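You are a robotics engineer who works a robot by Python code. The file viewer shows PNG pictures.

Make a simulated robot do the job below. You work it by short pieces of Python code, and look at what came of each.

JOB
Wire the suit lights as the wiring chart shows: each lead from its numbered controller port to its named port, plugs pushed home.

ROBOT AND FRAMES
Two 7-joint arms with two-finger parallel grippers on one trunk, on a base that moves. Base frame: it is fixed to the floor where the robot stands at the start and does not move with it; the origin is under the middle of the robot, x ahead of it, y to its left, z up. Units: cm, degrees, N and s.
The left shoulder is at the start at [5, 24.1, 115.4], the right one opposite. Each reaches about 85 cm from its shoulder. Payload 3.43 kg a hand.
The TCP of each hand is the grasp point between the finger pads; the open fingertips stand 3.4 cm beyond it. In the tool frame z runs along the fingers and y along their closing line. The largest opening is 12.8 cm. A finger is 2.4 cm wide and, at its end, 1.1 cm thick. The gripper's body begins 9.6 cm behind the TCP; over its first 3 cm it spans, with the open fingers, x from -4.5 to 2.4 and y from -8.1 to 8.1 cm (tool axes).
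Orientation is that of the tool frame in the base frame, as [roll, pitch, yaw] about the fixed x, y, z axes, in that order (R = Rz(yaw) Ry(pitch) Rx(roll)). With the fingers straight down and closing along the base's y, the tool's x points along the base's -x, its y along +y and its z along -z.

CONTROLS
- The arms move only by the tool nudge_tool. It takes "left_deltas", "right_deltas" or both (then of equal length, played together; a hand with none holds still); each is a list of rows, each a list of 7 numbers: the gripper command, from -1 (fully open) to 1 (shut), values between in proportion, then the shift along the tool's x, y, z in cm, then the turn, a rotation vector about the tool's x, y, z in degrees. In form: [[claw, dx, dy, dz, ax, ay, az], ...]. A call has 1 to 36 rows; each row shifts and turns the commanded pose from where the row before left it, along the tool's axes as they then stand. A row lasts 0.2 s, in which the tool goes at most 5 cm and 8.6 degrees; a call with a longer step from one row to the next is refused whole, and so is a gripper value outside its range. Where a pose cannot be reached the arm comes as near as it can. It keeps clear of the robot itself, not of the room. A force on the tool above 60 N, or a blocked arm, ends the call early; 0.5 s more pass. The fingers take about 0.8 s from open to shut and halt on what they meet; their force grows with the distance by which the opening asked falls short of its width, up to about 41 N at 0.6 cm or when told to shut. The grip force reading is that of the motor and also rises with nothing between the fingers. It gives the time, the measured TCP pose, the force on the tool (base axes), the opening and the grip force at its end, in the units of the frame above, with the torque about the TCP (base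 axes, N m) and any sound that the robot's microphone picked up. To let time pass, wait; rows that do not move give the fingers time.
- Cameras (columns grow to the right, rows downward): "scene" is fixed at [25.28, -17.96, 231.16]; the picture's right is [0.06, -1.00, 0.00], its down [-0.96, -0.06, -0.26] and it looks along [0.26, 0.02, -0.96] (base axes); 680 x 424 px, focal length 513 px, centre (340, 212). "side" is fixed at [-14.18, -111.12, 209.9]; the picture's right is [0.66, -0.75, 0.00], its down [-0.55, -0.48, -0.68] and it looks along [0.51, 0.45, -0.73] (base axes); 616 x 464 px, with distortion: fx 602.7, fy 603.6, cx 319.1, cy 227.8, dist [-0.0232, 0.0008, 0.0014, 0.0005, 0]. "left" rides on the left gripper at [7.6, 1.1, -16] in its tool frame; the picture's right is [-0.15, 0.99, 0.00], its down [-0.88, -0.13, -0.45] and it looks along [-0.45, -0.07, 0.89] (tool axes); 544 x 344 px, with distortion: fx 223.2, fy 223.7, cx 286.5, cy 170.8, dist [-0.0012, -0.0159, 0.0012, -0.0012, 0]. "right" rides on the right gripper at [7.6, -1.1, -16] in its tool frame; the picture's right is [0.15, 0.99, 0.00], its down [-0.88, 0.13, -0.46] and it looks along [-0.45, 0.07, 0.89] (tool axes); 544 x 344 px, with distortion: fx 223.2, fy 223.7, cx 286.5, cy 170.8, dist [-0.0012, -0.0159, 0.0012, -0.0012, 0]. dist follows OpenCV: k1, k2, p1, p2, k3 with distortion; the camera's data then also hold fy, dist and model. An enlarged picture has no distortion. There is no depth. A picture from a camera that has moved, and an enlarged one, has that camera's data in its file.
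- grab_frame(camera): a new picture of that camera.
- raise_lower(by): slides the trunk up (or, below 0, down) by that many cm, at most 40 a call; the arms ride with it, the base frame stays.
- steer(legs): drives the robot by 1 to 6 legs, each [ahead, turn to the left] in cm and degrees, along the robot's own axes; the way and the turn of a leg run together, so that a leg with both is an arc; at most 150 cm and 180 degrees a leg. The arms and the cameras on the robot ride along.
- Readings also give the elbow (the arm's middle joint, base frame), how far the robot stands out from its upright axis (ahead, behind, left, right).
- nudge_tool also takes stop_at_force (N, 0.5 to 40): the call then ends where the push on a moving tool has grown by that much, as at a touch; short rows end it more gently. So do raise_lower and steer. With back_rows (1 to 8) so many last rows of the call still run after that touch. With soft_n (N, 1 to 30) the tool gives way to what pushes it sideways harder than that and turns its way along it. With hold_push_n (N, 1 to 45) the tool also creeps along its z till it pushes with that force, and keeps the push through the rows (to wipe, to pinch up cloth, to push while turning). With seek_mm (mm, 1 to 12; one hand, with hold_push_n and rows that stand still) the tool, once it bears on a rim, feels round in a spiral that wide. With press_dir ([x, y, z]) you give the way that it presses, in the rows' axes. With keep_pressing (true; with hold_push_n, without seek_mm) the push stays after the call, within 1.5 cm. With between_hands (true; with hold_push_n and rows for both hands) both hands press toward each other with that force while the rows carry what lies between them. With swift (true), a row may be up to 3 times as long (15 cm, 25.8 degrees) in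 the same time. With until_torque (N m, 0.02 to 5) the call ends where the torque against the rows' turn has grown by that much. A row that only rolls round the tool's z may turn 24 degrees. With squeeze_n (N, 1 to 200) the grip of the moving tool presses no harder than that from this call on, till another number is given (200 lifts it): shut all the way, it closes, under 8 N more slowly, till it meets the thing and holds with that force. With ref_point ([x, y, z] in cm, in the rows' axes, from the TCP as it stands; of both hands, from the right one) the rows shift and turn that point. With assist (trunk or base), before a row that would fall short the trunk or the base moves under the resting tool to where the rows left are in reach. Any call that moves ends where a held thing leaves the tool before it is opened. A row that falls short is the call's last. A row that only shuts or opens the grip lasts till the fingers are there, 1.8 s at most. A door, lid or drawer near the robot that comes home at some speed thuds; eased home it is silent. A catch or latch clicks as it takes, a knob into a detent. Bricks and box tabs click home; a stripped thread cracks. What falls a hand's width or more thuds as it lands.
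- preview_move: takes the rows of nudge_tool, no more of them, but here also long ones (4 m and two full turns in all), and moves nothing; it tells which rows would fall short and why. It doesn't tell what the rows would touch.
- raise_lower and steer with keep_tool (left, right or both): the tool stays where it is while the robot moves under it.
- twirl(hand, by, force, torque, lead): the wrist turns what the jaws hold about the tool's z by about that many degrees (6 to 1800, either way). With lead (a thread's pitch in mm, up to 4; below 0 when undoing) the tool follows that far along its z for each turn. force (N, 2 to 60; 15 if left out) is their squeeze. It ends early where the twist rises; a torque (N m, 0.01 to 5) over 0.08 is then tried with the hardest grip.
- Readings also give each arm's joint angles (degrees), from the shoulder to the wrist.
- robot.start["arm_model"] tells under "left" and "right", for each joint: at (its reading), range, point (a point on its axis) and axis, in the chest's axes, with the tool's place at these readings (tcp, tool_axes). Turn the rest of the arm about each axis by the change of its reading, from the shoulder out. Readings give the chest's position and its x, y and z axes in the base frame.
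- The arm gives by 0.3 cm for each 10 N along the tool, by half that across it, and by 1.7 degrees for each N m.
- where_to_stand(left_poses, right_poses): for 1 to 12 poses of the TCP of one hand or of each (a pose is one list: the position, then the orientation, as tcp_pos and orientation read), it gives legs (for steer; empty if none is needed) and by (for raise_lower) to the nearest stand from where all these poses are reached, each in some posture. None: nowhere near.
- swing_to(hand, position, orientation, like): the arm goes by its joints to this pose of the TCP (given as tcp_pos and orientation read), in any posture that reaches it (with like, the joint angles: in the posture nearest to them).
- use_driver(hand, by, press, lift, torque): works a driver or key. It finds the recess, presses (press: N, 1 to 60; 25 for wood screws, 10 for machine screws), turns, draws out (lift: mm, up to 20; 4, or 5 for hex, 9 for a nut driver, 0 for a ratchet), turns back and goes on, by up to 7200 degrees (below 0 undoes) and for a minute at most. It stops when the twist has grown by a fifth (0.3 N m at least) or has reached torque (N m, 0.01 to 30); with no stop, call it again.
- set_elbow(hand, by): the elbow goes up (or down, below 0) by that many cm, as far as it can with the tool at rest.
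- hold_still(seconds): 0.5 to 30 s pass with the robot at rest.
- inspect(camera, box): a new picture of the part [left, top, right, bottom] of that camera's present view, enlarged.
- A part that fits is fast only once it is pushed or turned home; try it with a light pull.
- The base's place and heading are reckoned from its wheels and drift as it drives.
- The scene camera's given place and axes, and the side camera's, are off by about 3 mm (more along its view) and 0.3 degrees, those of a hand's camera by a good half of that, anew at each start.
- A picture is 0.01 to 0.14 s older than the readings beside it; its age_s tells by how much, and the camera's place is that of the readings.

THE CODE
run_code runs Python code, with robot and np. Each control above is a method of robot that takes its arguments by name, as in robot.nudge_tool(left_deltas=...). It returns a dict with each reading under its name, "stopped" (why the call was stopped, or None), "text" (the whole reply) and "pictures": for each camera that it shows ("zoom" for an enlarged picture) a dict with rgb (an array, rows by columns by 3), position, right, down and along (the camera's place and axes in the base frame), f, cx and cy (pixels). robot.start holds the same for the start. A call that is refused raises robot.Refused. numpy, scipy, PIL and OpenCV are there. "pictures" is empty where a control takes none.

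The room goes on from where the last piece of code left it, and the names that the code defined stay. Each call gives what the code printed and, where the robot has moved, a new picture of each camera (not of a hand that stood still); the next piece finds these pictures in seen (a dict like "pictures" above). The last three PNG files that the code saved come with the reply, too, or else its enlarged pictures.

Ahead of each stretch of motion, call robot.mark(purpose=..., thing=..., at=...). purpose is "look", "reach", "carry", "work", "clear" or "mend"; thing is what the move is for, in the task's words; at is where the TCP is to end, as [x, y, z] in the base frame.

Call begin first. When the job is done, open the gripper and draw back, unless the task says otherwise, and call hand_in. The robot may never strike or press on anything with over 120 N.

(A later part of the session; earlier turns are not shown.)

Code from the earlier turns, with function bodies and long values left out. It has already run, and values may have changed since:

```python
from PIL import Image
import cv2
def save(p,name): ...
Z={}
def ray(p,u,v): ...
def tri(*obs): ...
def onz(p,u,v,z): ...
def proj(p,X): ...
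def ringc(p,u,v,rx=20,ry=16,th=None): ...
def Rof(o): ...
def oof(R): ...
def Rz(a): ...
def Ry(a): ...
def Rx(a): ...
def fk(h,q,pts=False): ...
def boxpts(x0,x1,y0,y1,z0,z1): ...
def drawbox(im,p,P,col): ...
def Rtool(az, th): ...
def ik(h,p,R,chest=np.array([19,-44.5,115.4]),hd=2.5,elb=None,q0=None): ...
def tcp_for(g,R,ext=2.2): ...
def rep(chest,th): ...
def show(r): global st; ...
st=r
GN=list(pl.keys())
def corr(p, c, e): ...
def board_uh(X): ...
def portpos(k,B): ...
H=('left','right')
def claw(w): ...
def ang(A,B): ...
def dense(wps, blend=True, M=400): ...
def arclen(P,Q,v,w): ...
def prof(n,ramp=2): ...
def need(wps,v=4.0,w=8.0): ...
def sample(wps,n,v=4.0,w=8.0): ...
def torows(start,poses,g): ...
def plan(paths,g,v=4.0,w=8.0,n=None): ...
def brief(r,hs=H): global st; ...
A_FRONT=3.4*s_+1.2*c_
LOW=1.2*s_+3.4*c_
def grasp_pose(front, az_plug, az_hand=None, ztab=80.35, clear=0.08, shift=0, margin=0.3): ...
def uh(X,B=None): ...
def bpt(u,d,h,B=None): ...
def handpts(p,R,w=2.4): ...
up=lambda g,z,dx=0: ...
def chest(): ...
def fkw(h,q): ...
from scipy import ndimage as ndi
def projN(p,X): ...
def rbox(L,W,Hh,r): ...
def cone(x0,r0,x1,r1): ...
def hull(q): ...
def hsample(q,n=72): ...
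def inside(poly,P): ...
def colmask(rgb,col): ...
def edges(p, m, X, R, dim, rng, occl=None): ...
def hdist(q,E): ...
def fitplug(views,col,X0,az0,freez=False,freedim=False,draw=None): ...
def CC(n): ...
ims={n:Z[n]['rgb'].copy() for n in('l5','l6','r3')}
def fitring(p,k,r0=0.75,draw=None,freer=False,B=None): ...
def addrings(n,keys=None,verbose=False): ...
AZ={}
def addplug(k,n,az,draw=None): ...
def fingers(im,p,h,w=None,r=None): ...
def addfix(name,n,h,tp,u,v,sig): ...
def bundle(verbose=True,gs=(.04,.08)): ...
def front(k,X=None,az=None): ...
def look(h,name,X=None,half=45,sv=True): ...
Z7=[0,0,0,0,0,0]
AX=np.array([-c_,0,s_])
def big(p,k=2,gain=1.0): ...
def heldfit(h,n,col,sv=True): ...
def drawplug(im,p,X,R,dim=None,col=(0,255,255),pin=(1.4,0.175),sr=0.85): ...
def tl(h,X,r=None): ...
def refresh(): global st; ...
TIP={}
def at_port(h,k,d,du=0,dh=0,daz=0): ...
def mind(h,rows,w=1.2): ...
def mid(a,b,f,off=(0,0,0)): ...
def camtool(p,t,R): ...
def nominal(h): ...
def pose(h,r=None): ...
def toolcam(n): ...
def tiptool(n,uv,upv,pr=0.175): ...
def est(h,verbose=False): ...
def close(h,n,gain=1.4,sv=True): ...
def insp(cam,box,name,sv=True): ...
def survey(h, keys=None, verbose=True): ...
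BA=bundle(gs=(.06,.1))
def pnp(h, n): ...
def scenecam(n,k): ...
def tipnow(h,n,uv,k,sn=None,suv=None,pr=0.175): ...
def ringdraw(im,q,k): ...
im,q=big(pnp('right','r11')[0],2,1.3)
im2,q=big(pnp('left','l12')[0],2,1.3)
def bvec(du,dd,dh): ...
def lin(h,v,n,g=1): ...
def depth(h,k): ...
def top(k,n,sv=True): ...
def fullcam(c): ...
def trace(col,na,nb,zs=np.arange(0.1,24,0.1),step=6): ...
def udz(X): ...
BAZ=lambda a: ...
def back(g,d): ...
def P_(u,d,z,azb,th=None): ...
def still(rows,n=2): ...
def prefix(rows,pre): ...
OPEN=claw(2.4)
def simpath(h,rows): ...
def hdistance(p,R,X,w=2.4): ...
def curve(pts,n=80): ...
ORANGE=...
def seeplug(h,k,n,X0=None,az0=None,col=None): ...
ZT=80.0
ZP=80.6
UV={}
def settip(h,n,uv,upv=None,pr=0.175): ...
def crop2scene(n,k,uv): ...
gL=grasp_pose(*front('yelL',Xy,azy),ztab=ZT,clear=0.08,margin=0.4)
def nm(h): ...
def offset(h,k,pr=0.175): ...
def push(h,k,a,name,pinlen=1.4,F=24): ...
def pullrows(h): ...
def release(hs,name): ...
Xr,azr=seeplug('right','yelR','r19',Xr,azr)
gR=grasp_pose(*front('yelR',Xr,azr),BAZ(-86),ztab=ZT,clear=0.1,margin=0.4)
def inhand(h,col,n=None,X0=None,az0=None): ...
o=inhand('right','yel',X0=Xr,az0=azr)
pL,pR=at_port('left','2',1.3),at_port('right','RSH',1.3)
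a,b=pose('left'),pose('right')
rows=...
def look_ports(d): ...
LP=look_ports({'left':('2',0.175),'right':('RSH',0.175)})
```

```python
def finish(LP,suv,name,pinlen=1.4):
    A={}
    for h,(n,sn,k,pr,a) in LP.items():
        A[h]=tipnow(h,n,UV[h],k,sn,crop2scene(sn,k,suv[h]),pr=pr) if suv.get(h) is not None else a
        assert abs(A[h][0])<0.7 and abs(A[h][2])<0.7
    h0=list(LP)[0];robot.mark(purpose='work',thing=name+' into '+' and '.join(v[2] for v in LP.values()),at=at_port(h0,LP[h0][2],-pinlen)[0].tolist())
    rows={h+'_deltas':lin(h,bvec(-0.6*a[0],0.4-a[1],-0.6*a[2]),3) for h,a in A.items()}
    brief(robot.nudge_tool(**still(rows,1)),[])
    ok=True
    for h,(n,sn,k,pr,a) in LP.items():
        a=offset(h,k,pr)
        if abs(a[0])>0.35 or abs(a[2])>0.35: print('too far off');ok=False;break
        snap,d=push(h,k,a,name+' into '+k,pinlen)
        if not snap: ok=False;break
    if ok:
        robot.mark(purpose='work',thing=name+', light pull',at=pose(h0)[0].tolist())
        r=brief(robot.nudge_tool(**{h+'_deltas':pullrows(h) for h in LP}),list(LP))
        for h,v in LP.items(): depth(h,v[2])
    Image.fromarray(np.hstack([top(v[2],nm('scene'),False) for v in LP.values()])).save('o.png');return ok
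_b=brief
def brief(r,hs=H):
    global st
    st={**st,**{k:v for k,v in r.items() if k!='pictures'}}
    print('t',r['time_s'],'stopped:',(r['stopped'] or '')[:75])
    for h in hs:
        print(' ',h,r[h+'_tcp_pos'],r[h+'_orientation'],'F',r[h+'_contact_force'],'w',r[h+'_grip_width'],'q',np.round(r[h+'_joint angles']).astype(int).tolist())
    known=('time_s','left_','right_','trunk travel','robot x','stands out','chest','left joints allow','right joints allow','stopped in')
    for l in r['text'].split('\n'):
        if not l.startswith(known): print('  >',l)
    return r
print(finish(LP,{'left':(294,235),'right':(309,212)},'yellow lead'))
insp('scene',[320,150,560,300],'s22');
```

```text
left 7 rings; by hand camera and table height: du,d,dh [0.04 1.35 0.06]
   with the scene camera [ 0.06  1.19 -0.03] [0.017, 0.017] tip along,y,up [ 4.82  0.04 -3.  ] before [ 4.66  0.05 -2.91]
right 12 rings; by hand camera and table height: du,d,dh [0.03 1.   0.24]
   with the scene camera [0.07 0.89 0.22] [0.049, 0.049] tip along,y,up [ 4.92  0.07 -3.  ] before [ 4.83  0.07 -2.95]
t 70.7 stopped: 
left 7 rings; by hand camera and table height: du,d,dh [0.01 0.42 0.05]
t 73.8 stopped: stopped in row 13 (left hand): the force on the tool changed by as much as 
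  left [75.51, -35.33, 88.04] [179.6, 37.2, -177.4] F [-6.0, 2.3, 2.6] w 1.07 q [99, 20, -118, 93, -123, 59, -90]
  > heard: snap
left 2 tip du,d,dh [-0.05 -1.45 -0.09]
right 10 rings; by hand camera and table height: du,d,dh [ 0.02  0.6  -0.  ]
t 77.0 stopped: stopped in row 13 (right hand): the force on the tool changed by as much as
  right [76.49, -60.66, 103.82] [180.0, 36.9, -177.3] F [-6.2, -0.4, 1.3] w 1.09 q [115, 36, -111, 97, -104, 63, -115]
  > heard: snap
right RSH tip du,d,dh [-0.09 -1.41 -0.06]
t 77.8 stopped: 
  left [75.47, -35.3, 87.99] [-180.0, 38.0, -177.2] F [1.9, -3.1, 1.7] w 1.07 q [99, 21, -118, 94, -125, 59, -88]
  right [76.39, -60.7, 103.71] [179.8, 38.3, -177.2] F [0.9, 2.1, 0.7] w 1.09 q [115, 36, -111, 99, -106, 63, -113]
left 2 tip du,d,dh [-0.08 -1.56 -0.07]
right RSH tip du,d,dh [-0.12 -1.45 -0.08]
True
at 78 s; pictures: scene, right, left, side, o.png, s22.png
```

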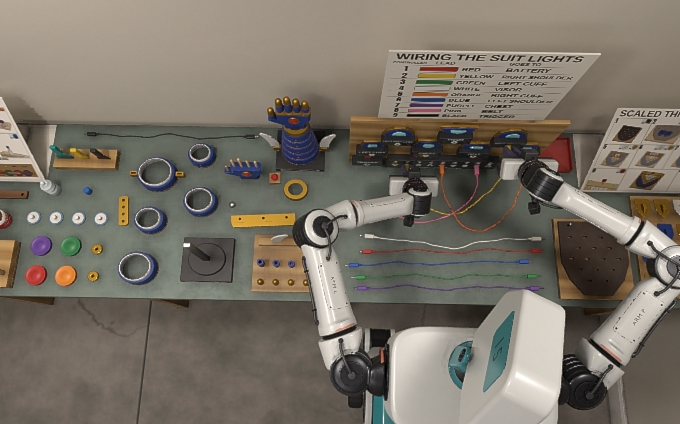

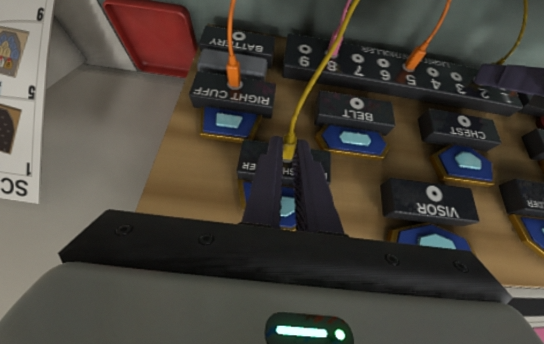

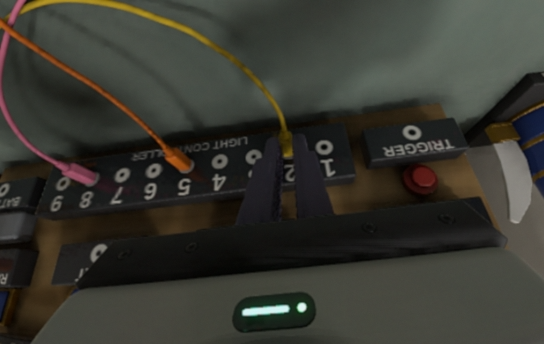

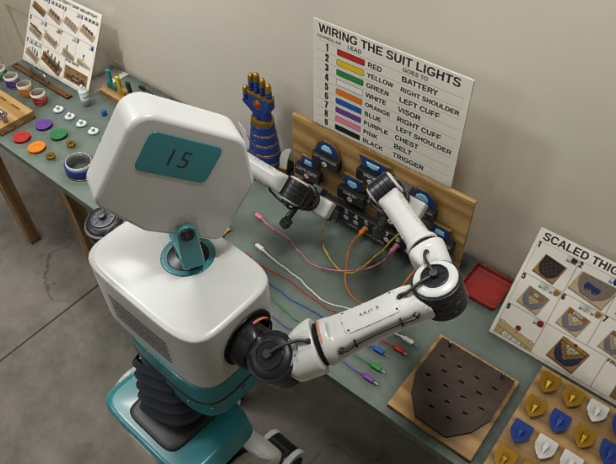

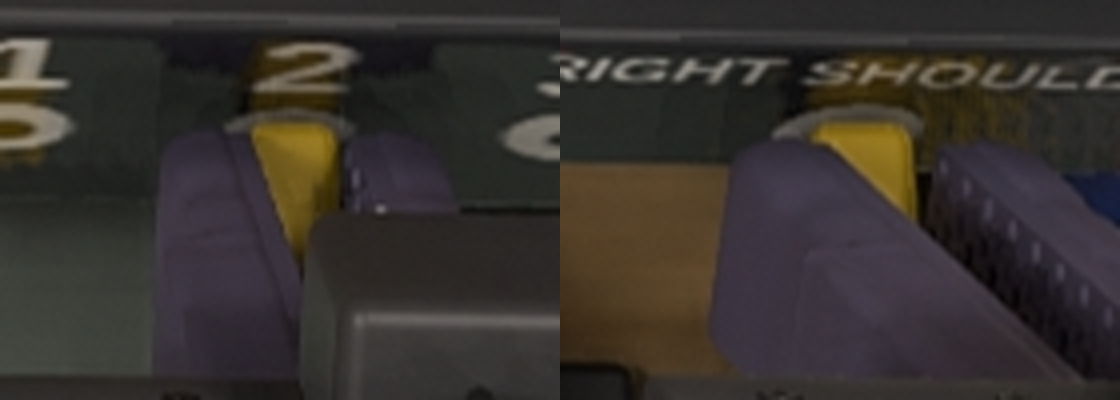

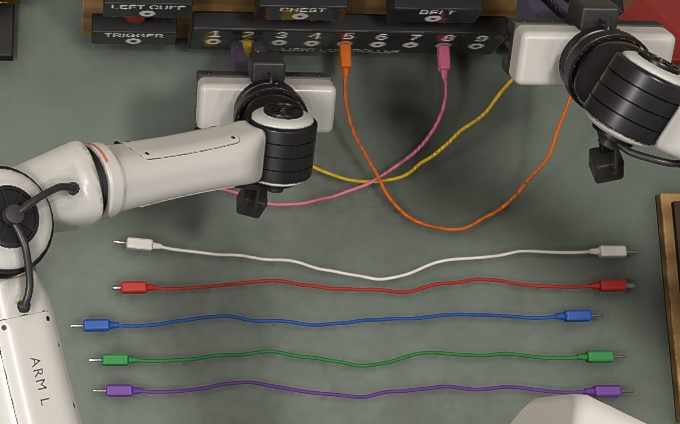

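```python
insp('side',[225,185,327,262],'d11');p=CC('d11')
m=colmask(p['rgb'],'pink')>0;dt=ndi.distance_transform_edt(m);v,u=np.unravel_index(np.argmax(ndi.gaussian_filter(dt,3)),dt.shape);print(u,v)
X0=onz(p,u,v,ZP)
best=min((fitplug([p],'pink',X0,BAZ(a)) for a in(60,75,90)),key=lambda o:o[1]);print(udz(best[0][:3]).round(2),best[0][3]-BA['B'][3],best[1:])
Xp,azp=best[0][:3],best[0][3]
im,q=big(p);drawplug(im,q,Xp,Rz(azp));Image.fromarray(im).save('o.png')
gL=grasp_pose(*front('pinkL',Xp,azp),ztab=ZT,clear=0.08,margin=0.4)
a,b=pose('left'),pose('right');waitR=P_(28,19,19,-30)
rowsN=still(plan({'left':[back(a,6),up(back(gL,7),2),back(gL,3.5)],'right':[back(b,6),waitR]},OPEN,v=3.5,w=7.5),1)
print(len(rowsN['left_deltas']),[mind(h,rowsN[h+'_deltas'],2.4) for h in H],robot.preview_move(**rowsN)['text'])
```

```text
615 0
Traceback (most recent call last):
  File "code59", line 5, in <module>
    best=min((fitplug([p],'pink',X0,BAZ(a)) for a in(60,75,90)),key=lambda o:o[1]);print(udz(best[0][:3]).round(2),best[0][3]-BA['B'][3],best[1:])
  File "code59", line 5, in <genexpr>
    best=min((fitplug([p],'pink',X0,BAZ(a)) for a in(60,75,90)),key=lambda o:o[1]);print(udz(best[0][:3]).round(2),best[0][3]-BA['B'][3],best[1:])
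              ~~~~~~~^^^^^^^^^^^^^^^^^^^^^^
  File "code21", line 47, in fitplug
    s=least_squares(f,x[idx],loss='soft_l1',f_scale=1.0,diff_step=None);x[idx]=s.x
  File "code21", line 46, in f
    return np.concatenate([hdist(projN(p,V),E) for p,E in zip(views,Es) if len(E)])
           ~~~~~~~~~~~~~~^^^^^^^^^^^^^^^^^^^^^^^^^^^^^^^^^^^^^^^^^^^^^^^^^^^^^^^^^^
ValueError: need at least one array to concatenate
at 78 s; pictures: d11.png
```

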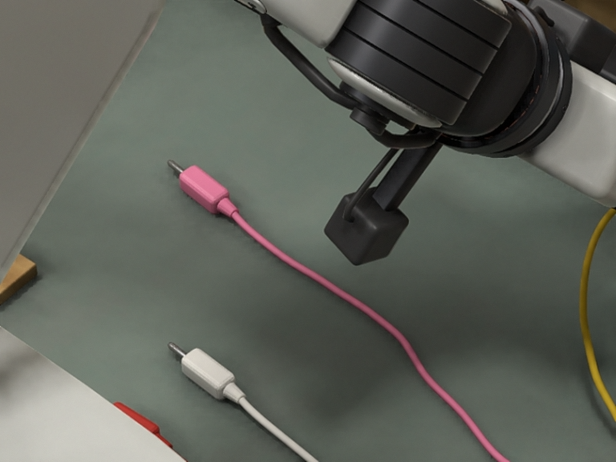

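```python
X0=onz(p,204,188,ZP);x,e,m=fitplug([p],'pink',X0,BAZ(85));Xp,azp=x[:3],x[3];print(udz(Xp).round(2),azp-BA['B'][3],e,m)
gL=grasp_pose(*front('pinkL',Xp,azp),ztab=ZT,clear=0.08,margin=0.4)
a,b=pose('left'),pose('right');waitR=P_(28,19,19,-30)
rowsN=still(plan({'left':[back(a,6),up(back(gL,7),2),back(gL,3.5)],'right':[back(b,6),waitR]},OPEN,v=3.5,w=7.5),1)
t=robot.preview_move(**rowsN)['text'];print(len(rowsN['left_deltas']),[mind(h,rowsN[h+'_deltas'],2.4) for h in H],t)
assert 'every row' in t
release(['left','right'],'yellow lead')
robot.mark(purpose='reach',thing='pink lead, left plug',at=gL[0].tolist())
r=brief(robot.nudge_tool(**rowsN))
def grab(d,name,margin=0.42,w=None):
    # d: hand -> (colour, rough position, rough azimuth, hand azimuth or None)
    G={};S_={}
    for h,(col,X,az,azh) in d.items():
        n=nm(h);look(h,n,X=X,sv=False);X,az=seeplug(h,col+h[0].upper(),n,X,az,col);S_[h]=(X,az)
        G[h]=grasp_pose(*front('',X,az),azh,ztab=ZT,clear=0.1,margin=margin)
    robot.mark(purpose='reach',thing=name,at=G[list(d)[0]][0].tolist())
    brief(robot.nudge_tool(**still(plan({h:[G[h]] for h in d},OPEN if w is None else claw(w),n=4),1)),list(d))
    O={h:inhand(h,d[h][0],X0=S_[h][0],az0=S_[h][1]) for h in d}
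    ok=all(0.1<o[0]<0.85 and abs(o[1])<0.6 and o[2]<0.3 for o in O.values())
    if ok: brief(robot.nudge_tool(**{h+'_deltas':[[1]+Z7] for h in d}),list(d))
    N={};ims=[]
    for h in d:
        N[h]=nm(h);close(h,N[h],sv=False);ims.append(big(Z[N[h]],2,1.3)[0][0:500,300:800])
    Image.fromarray(np.hstack(ims)).save('o.png');print('closed' if ok else 'NOT closed');return N
N=grab({'left':('pink',Xp,azp,None)},'pink lead, left plug')
```

```text
[-29.88  12.38   0.6 ] 82.95431146149356 0.28154278496354834 61
17 [(np.float64(0.94), np.float64(2.84)), (np.float64(0.8), np.float64(15.58))] every row is in reach
t 78.7 stopped: 
t 82.4 stopped: 
  left [64.75, -20.57, 86.24] [179.3, 38.0, -94.6] F [0.3, -0.8, -0.3] w 2.35 q [94, 20, -115, 85, -103, 100, -30]
  right [61.29, -74.58, 98.93] [-179.5, 37.9, 153.2] F [0.1, 0.0, 0.4] w 2.39 q [121, 59, -119, 133, -118, 85, -77]
pinkL u,d [-29.89  12.33] az_b 82.7 moved [0.05 0.01] err 0.22 60
t 83.6 stopped: 
  left [65.35, -18.43, 83.44] [179.9, 38.2, -94.2] F [-0.2, 0.0, 0.4] w 2.35 q [91, 22, -117, 84, -106, 96, -31]
left before closing: front beyond finger 0.49 y 0.1 yaw -0.3 tips above table 0.05 err 0.16 59
t 84.3 stopped: 
  left [65.35, -18.43, 83.44] [179.9, 38.2, -94.2] F [-1.1, 0.4, 0.2] w 1.08 q [91, 22, -117, 84, -106, 96, -31]
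closed
at 84 s; pictures: scene, right, left, side, o.png
```

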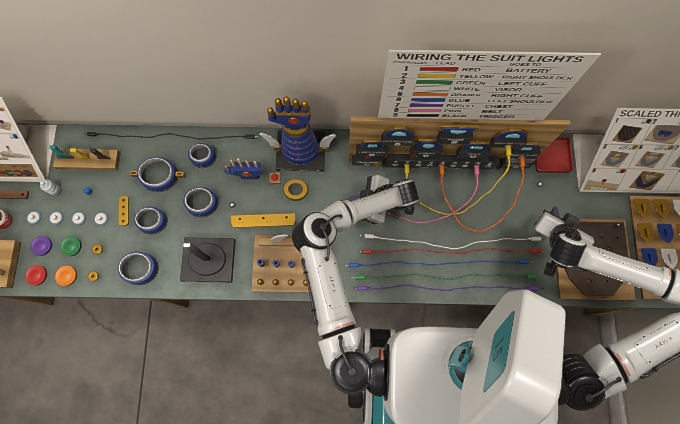

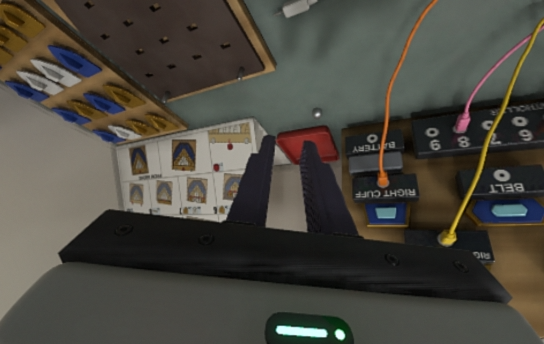

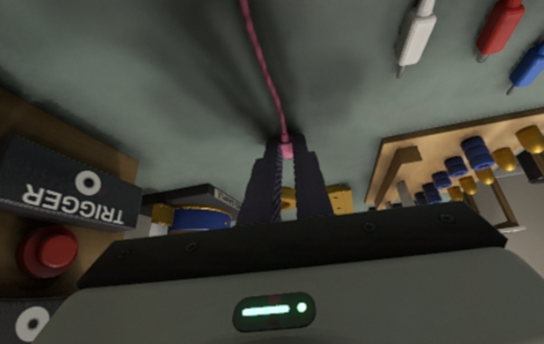

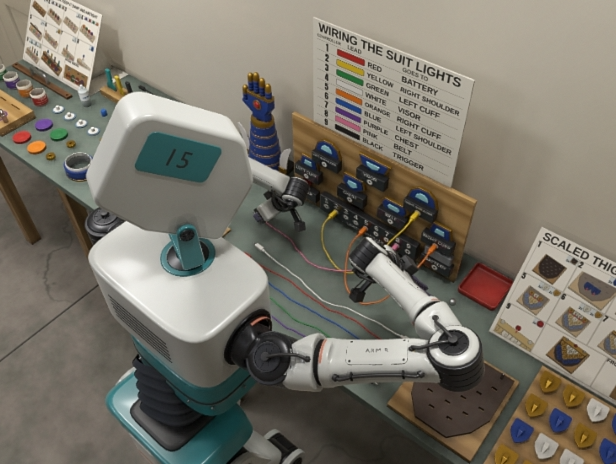

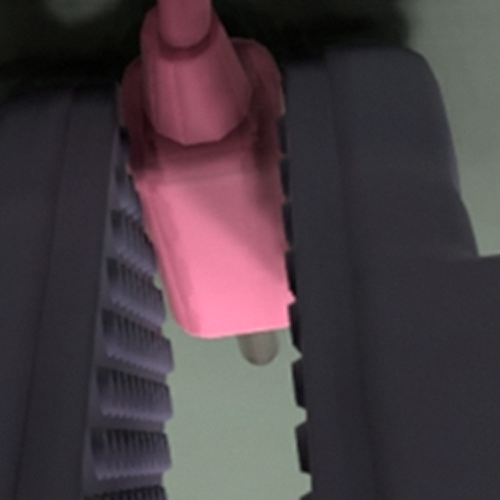

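```python
settip('left',N['left'],(559,346))
pL=at_port('left','BELT',1.3);a=pose('left')
rows=still(plan({'left':[up(a,5),up(at_port('left','BELT',7,du=-12,daz=25),2),at_port('left','BELT',4.5,dh=.5),pL]},1,v=3.5,w=7))
t=robot.preview_move(**rows)['text'];print(len(rows['left_deltas']),mind('left',rows['left_deltas']),t);assert 'every row' in t
robot.mark(purpose='carry',thing='pink lead to BELT',at=pL[0].tolist())
r=brief(robot.nudge_tool(**rows),['left'])
LP=look_ports({'left':('BELT',0.175)})
```

```text
left tip along,y,up [ 4.85  0.04 -2.86] front of plug beyond finger 0.41
18 (np.float64(3.11), np.float64(1.19)) every row is in reach
t 88.0 stopped: 
  left [73.35, -53.41, 95.73] [-179.9, 38.0, -177.4] F [-0.7, 0.0, -0.5] w 1.08 q [101, -6, -107, 74, -113, 72, -90]
left 9 rings; by hand camera and table height: du,d,dh [0.05 1.42 0.15]
left BELT tip du,d,dh [0.03 1.41 0.11]
at 88 s; pictures: scene, left, side, o.png
```

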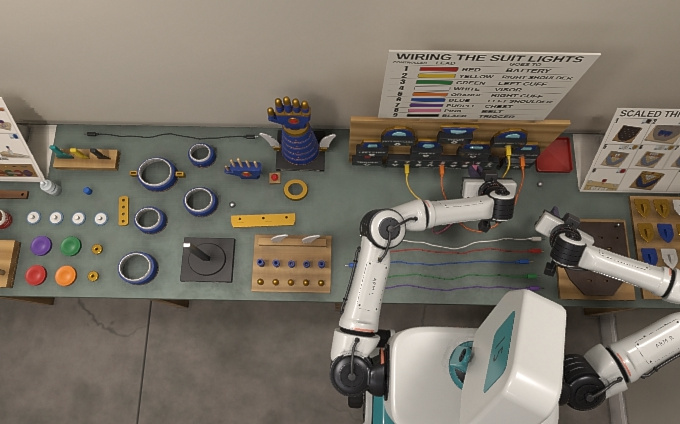

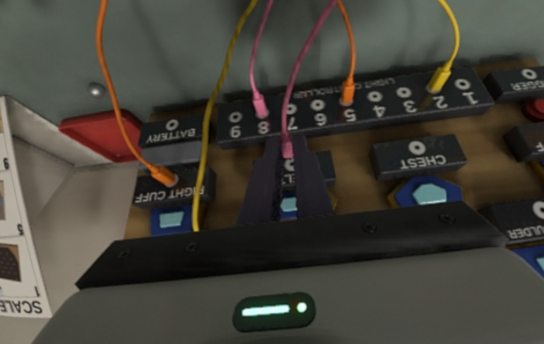

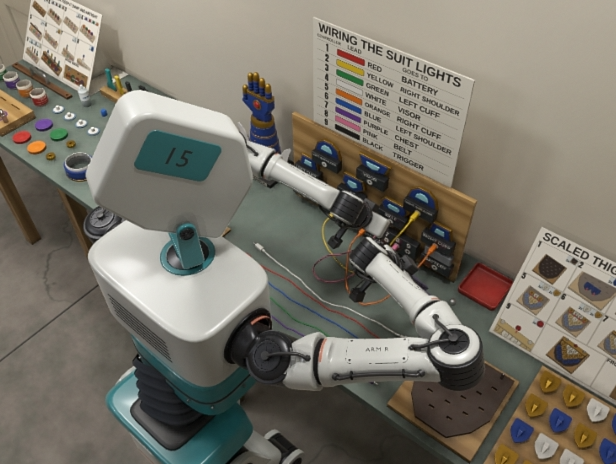

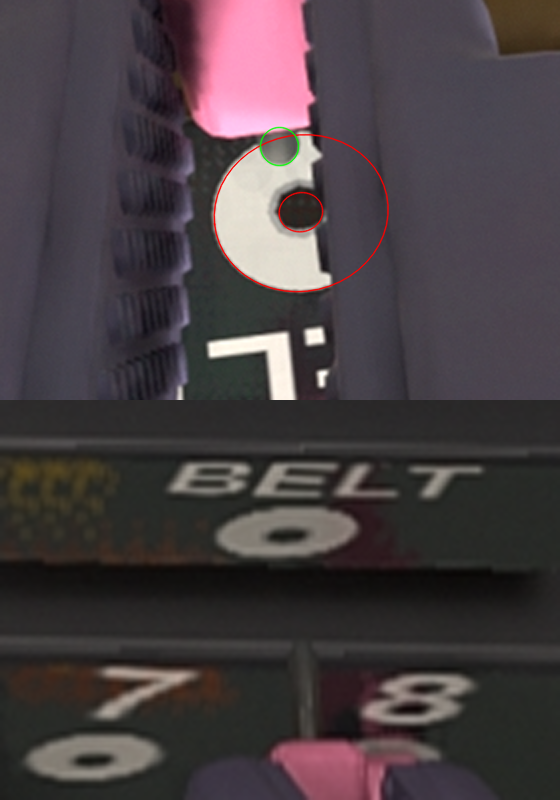

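```python
print(finish(LP,{'left':(303,251)},'pink lead'))
insp('scene',[320,150,560,300],'s23');
```

```text
left 9 rings; by hand camera and table height: du,d,dh [0.05 1.42 0.15]
   with the scene camera [0.07 1.39 0.14] [0.022, 0.022] tip along,y,up [ 4.88  0.03 -2.88] before [ 4.85  0.04 -2.86]
t 89.0 stopped: 
left 7 rings; by hand camera and table height: du,d,dh [0.05 0.38 0.09]
t 92.1 stopped: stopped in row 13 (left hand): the force on the tool changed by as much as 
  left [76.06, -53.12, 95.63] [180.0, 37.2, -177.1] F [-6.3, 2.8, 1.8] w 1.08 q [99, -8, -106, 65, -112, 70, -97]
  > heard: snap
left BELT tip du,d,dh [-0.05 -1.36 -0.07]
t 93.0 stopped: 
  left [76.14, -53.16, 95.54] [-179.5, 38.1, -177.0] F [0.8, 0.1, -0.5] w 1.05 q [100, -8, -107, 67, -113, 69, -95]
left BELT tip du,d,dh [-0.04 -1.4  -0.12]
True
at 93 s; pictures: scene, left, side, o.png, s23.png
```

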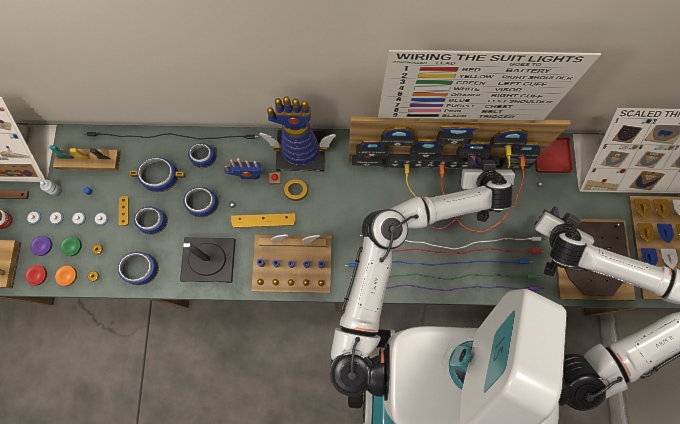

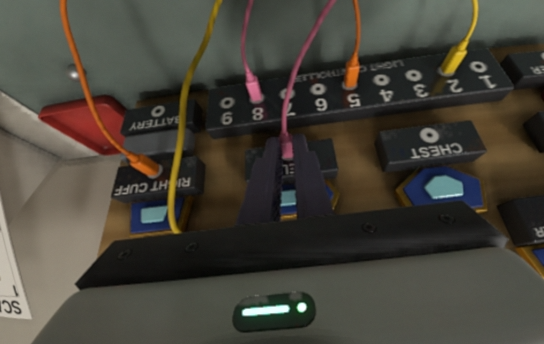

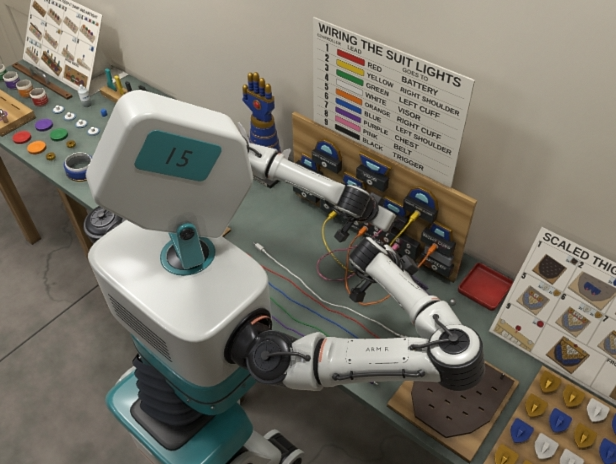

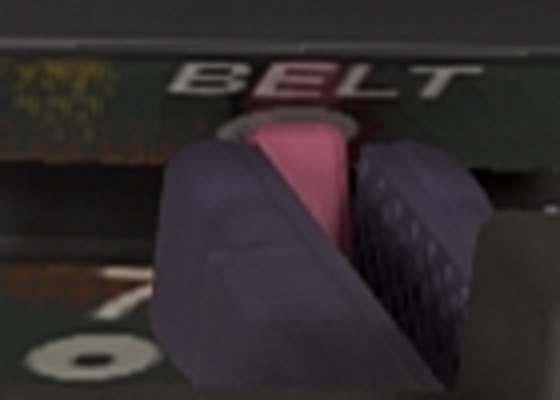

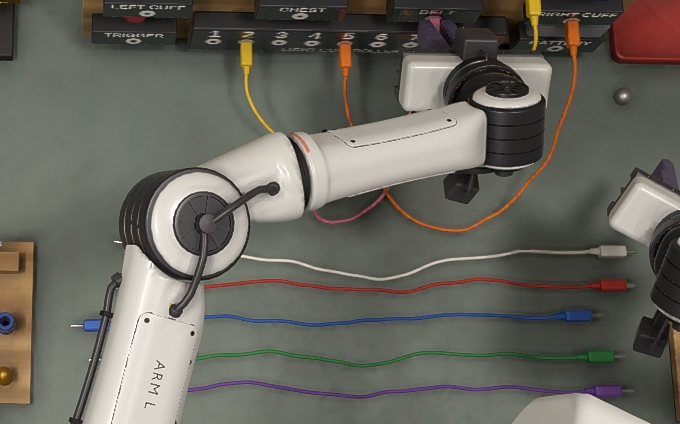

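```python
for k in GN:
    AZ.setdefault(k,BAZ(90) if k[-1]=='L' else BAZ(-90))
def hover(col,dist=3.5):
    return {h:grasp_pose(*front(col+h[0].upper()),ztab=ZT,clear=0.1,margin=0.42) for h in H}
def capsules(h,p,R):
    return np.array([p+R@x for x in [[0,0,-23.6],[0,0,-18],[0,0,-12],[0,4,-12],[0,-4,-12],[8,0,-16.5],[0,0,-4],[0,0,2]]]),np.array([5,4,3.5,3.2,3.2,2.6,2.6,2.2])
def gap(rows):
    n=len(list(rows.values())[0]);P={h:(simpath(h,rows[h+'_deltas']) if h+'_deltas' in rows else [pose(h)]*n) for h in H};o=[]
    for a,b in zip(P['left'],P['right']):
        A,ra=capsules('left',*a);B,rb=capsules('right',*b);o.append((np.linalg.norm(A[:,None]-B[None],axis=2)-ra[:,None]-rb[None]).min())
    return round(float(min(o)),1)
def check(rows,w=2.4):
    t=robot.preview_move(**rows)['text'];print(len(list(rows.values())[0]),'rows; board,table',[tuple(map(float,mind(k[:-7],v,w))) for k,v in rows.items()],'hands gap',gap(rows),t)
    assert 'every row' in t and gap(rows)>2
G=hover('red');a,b=pose('left'),pose('right')
rows=still(plan({'left':[back(a,6),P_(-6,15,19,30),up(back(G['left'],6),2),back(G['left'],3.5)],'right':[up(back(G['right'],6),2),back(G['right'],3.5)]},OPEN,v=3.8,w=7.5),1)
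check(rows)
release(['left'],'pink lead')
robot.mark(purpose='reach',thing='red lead, both plugs',at=G['left'][0].tolist())
r=brief(robot.nudge_tool(**rows))
ims=[]
for h in H:
    k='red'+h[0].upper();n=nm(h);look(h,n,X=BA['pl'][k],sv=False);x,e,m=fitplug([CC(n)],'red',np.r_[BA['pl'][k][:2],ZP],AZ[k],freedim=False);print(x.round(2),e,m)
    im,q=big(CC(n),2,1.3);drawplug(im,q,x[:3],Rz(x[3]),pin=(0.9,0.275));ims.append(im[100:600,280:840])
Image.fromarray(np.hstack(ims)).save('o.png')
```

```text
18 rows; board,table [(1.2, 2.86), (15.57, 2.86)] hands gap -1.5 every row is in reach
Traceback (most recent call last):
  File "code63", line 18, in <module>
    check(rows)
    ~~~~~^^^^^^
  File "code63", line 15, in check
    assert 'every row' in t and gap(rows)>2
           ^^^^^^^^^^^^^^^^^^^^^^^^^^^^^^^^
AssertionError
at 93 s; pictures: scene, side
```

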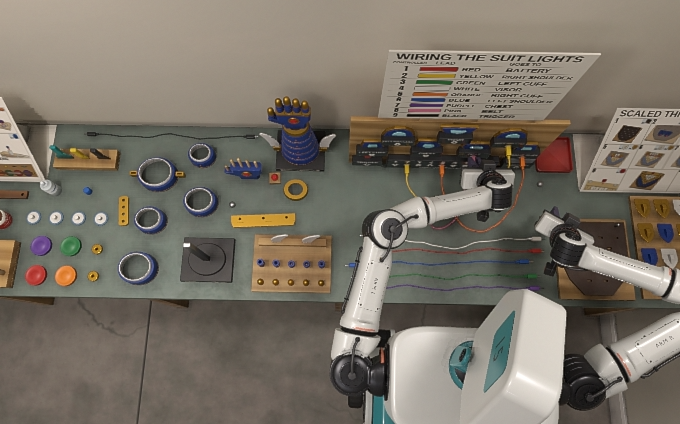

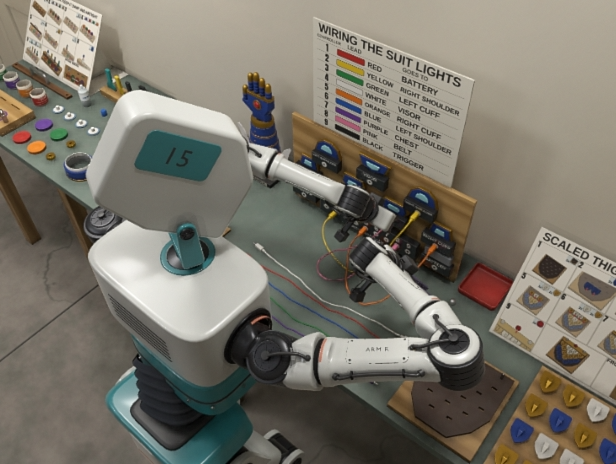

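```python
def yawed(g,da): return (g[0],Rz(da)@g[1])
rows=still(plan({'left':[back(a,6),P_(-12,14,18,15),yawed(up(G['left'],8),-10),up(G['left'],3)],'right':[yawed(up(G['right'],11),20),up(G['right'],3)]},OPEN,v=3.8,w=7.5),1)
check(rows)
release(['left'],'pink lead')
robot.mark(purpose='reach',thing='red lead, both plugs',at=G['left'][0].tolist())
r=brief(robot.nudge_tool(**rows))
ims=[]
for h in H:
    k='red'+h[0].upper();n=nm(h);look(h,n,X=BA['pl'][k],sv=False);x,e,m=fitplug([CC(n)],'red',np.r_[BA['pl'][k][:2],ZP],AZ[k],freedim=False);print(x.round(2),e,m)
    im,q=big(CC(n),2,1.3);drawplug(im,q,x[:3],Rz(x[3]),pin=(0.9,0.275));ims.append(im[100:600,280:840])
Image.fromarray(np.hstack(ims)).save('o.png')
```

```text
20 rows; board,table [(1.21, 3.1), (15.6, 3.1)] hands gap 6.3 every row is in reach
t 93.8 stopped: 
t 98.2 stopped: 
  left [52.25, -26.57, 86.82] [179.5, 38.5, -87.6] F [-0.7, 0.4, 0.3] w 2.47 q [100, 14, -120, 105, -87, 99, 0]
  right [55.63, -72.71, 86.54] [179.7, 38.2, 93.4] F [0.4, 0.3, 0.4] w 2.39 q [98, 33, -119, 112, -103, 101, -13]
[ 52.28 -24.66  80.6   93.79   2.8    1.2    1.2    0.28] 0.7455722145004273 60
[ 55.81 -74.64  80.6  -85.61   2.8    1.2    1.2    0.28] 0.6366040540497409 60
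at 98 s; pictures: scene, right, left, side, o.png
```

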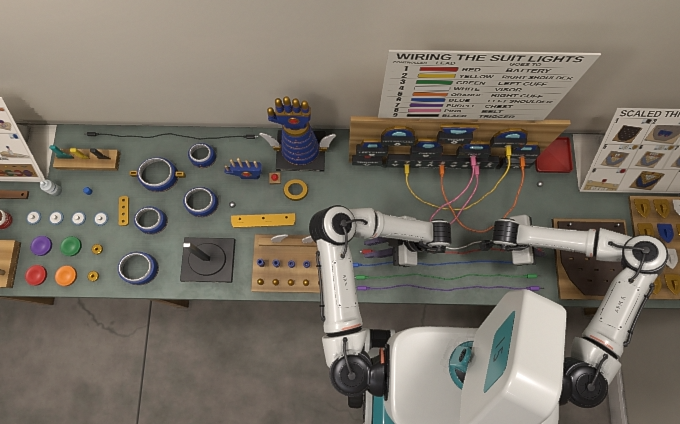

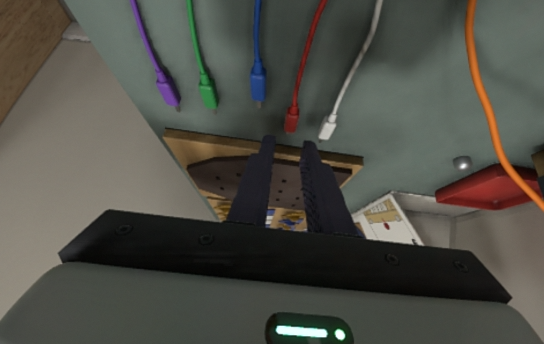

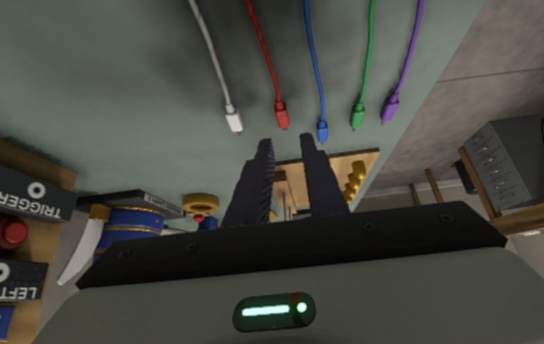

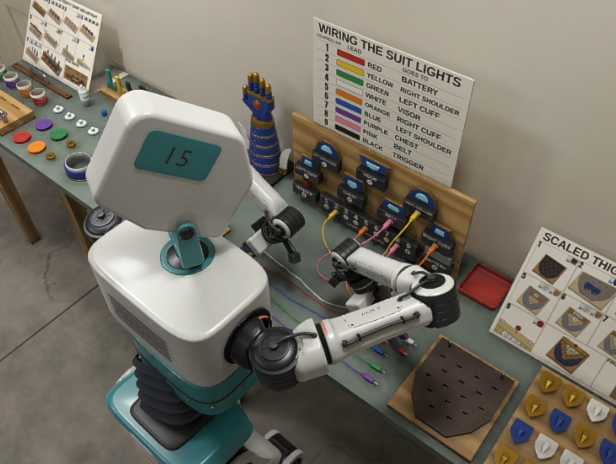

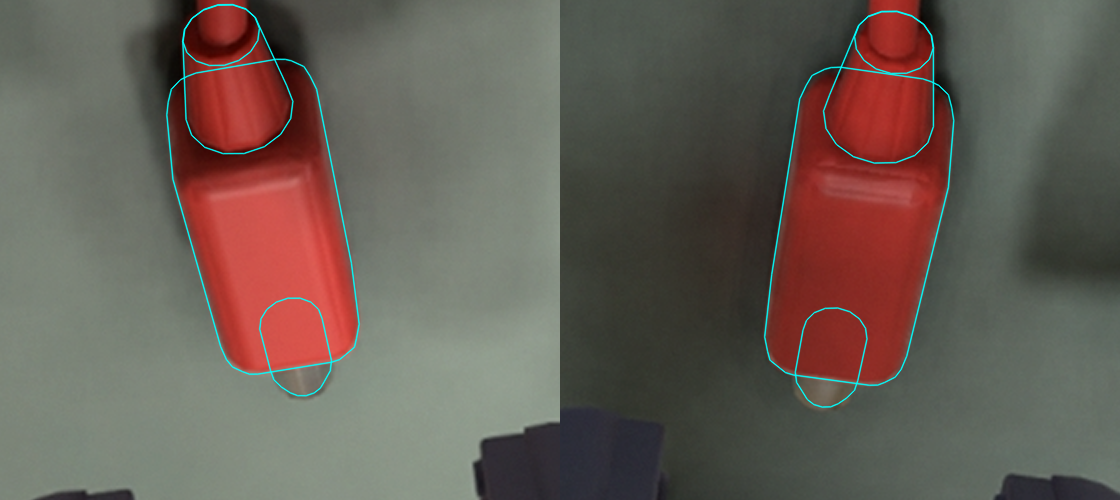

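```python
def both(col): return {h:(col,np.r_[BA['pl'][col+h[0].upper()][:2],ZP],AZ[col+h[0].upper()],None) for h in H}
N=grab(both('red'),'red lead, both plugs')
```

```text
redL u,d [-22.19  25.93] az_b 91.1 moved [-0.03 -0.03] err 0.73 60
redR u,d [27.9  24.79] az_b -88.4 moved [-0.02  0.19] err 0.64 60
t 99.4 stopped: 
  left [52.64, -26.62, 83.5] [-179.9, 38.1, -86.1] F [-0.1, 0.1, 0.3] w 2.47 q [96, 12, -122, 102, -90, 97, 1]
  right [55.63, -72.67, 83.41] [-179.7, 37.8, 94.3] F [0.1, 0.3, 0.0] w 2.39 q [94, 31, -121, 110, -106, 99, -13]
left before closing: front beyond finger 0.37 y 0.17 yaw -0.2 tips above table 0.08 err 0.51 59
right before closing: front beyond finger 0.34 y 0.08 yaw 0.5 tips above table 0.07 err 1.21 59
t 100.2 stopped: 
  left [52.59, -26.66, 83.48] [-179.8, 37.8, -86.1] F [0.6, 0.2, 1.1] w 1.07 q [96, 13, -122, 102, -90, 96, 0]
  right [55.63, -72.67, 83.43] [-179.7, 37.8, 94.3] F [0.1, -0.3, 0.0] w 1.09 q [94, 31, -121, 110, -106, 99, -13]
closed
at 100 s; pictures: scene, right, left, side, o.png
```

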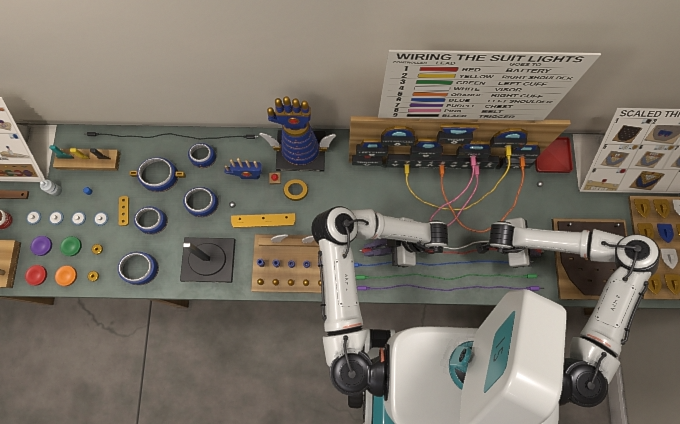

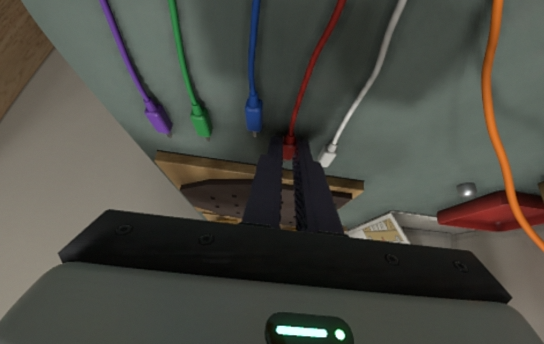

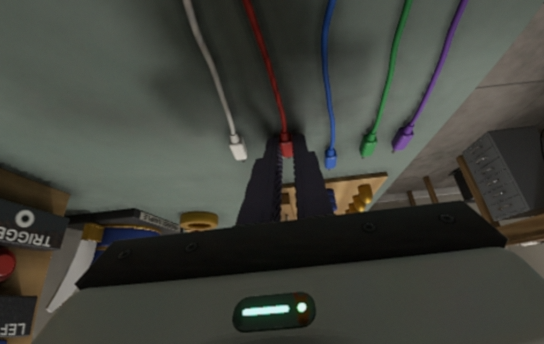

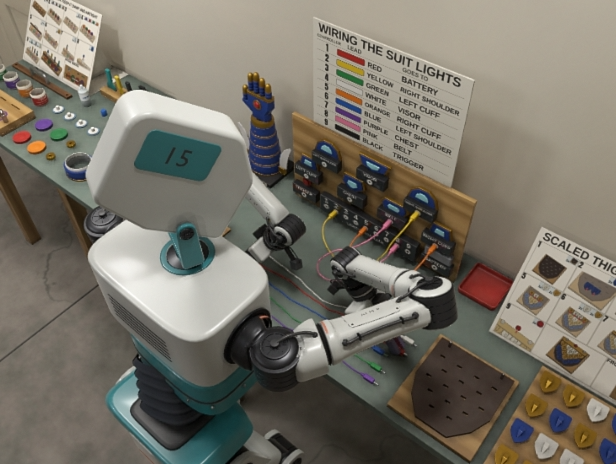

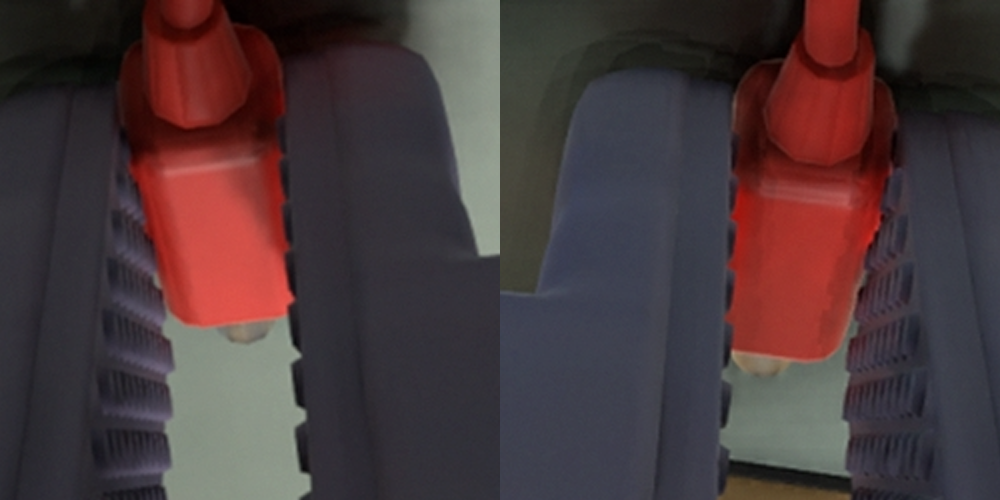

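```python
settip('left',N['left'],(556,335));settip('right',N['right'],(557,369))
settip('left',N['left'],(545,312),pr=0.275);settip('right',N['right'],(560,345),pr=0.275)
pL,pR=at_port('left','1',1.3),at_port('right','BATTERY',1.3)
a,b=pose('left'),pose('right')
def shift(g,du=0,dd=0,dh=0): return (g[0]+bvec(du,dd,dh),g[1])
rows=still(plan({'left':[shift(a,1,0,6),at_port('left','1',14,du=-3,dh=8,daz=40),at_port('left','1',5,dh=1,daz=3),pL],
                 'right':[shift(b,-1,0,6),at_port('right','BATTERY',14,du=5,dh=8,daz=-40),at_port('right','BATTERY',6,du=3.5,dh=1,daz=-3),at_port('right','BATTERY',3.2),pR]},1,v=3.5,w=7))
check(rows,1.2)
print([round(float(hdistance(p,R,ORANGE,1.2).min()),1) for p,R in simpath('right',rows['right_deltas'])])
def span(rows):
    P={h:simpath(h,rows[h+'_deltas']) for h in H}
    return [round(float(np.linalg.norm((a[0]+a[1]@(TIP['left']-4.6*AX))-(b[0]+b[1]@(TIP['right']-4.6*AX)))),1) for a,b in zip(P['left'],P['right'])]
print(span(rows))
```

```text
left tip along,y,up [ 4.72  0.03 -2.9 ] front of plug beyond finger 0.28
right tip along,y,up [ 4.73 -0.02 -2.89] front of plug beyond finger 0.29
left tip along,y,up [ 4.39 -0.02 -2.9 ] front of plug beyond finger -0.05
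right tip along,y,up [ 4.4  -0.05 -2.89] front of plug beyond finger -0.04
20 rows; board,table [(2.65, 1.17), (2.66, 1.18)] hands gap 4.6 every row is in reach
[6.6, 8.3, 9.7, 9.2, 8.7, 8.4, 7.7, 7.1, 6.7, 6.2, 4.9, 4.0, 3.6, 2.9, 2.6, 0.5, 0.0, 0.0, 0.0, 0.0]
[45.3, 44.6, 43.4, 42.8, 42.1, 41.4, 40.8, 40.1, 39.5, 38.9, 38.8, 39.0, 39.2, 39.3, 39.5, 37.6, 36.6, 36.5, 36.5, 36.5]
at 100 s; pictures: scene, side
```

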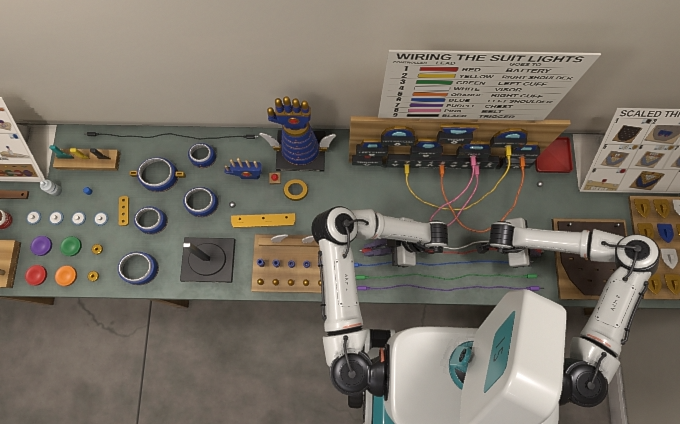

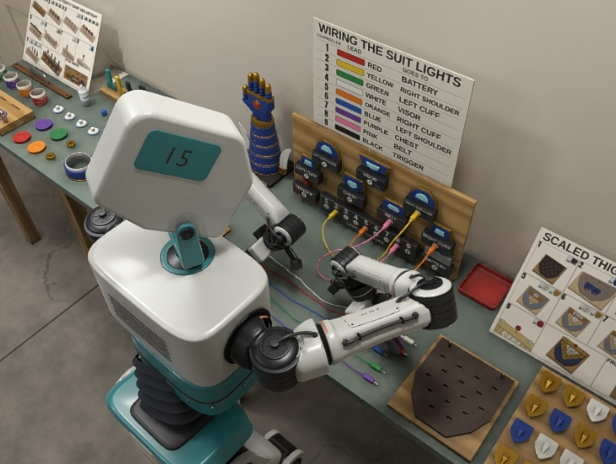

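```python
robot.mark(purpose='carry',thing='red lead to port 1 and BATTERY',at=pR[0].tolist())
r=brief(robot.nudge_tool(**rows))
LP=look_ports({'left':('1',0.275),'right':('BATTERY',0.275)})
```

```text
t 104.3 stopped: 
  left [72.69, -32.08, 87.78] [-180.0, 38.1, -177.1] F [0.4, 0.2, -0.4] w 1.07 q [105, 25, -126, 102, -128, 55, -81]
  right [74.52, -68.25, 87.44] [179.6, 38.0, -177.5] F [-0.3, -0.5, -0.5] w 1.09 q [101, 46, -122, 104, -130, 48, -103]
left 6 rings; by hand camera and table height: du,d,dh [ 0.23  1.42 -0.16]
left 1 tip du,d,dh [ 0.19  1.49 -0.16]
right 5 rings; by hand camera and table height: du,d,dh [-0.08  1.34 -0.12]
right BATTERY tip du,d,dh [-0.07  1.37 -0.2 ]
at 104 s; pictures: scene, right, left, side, o.png
```

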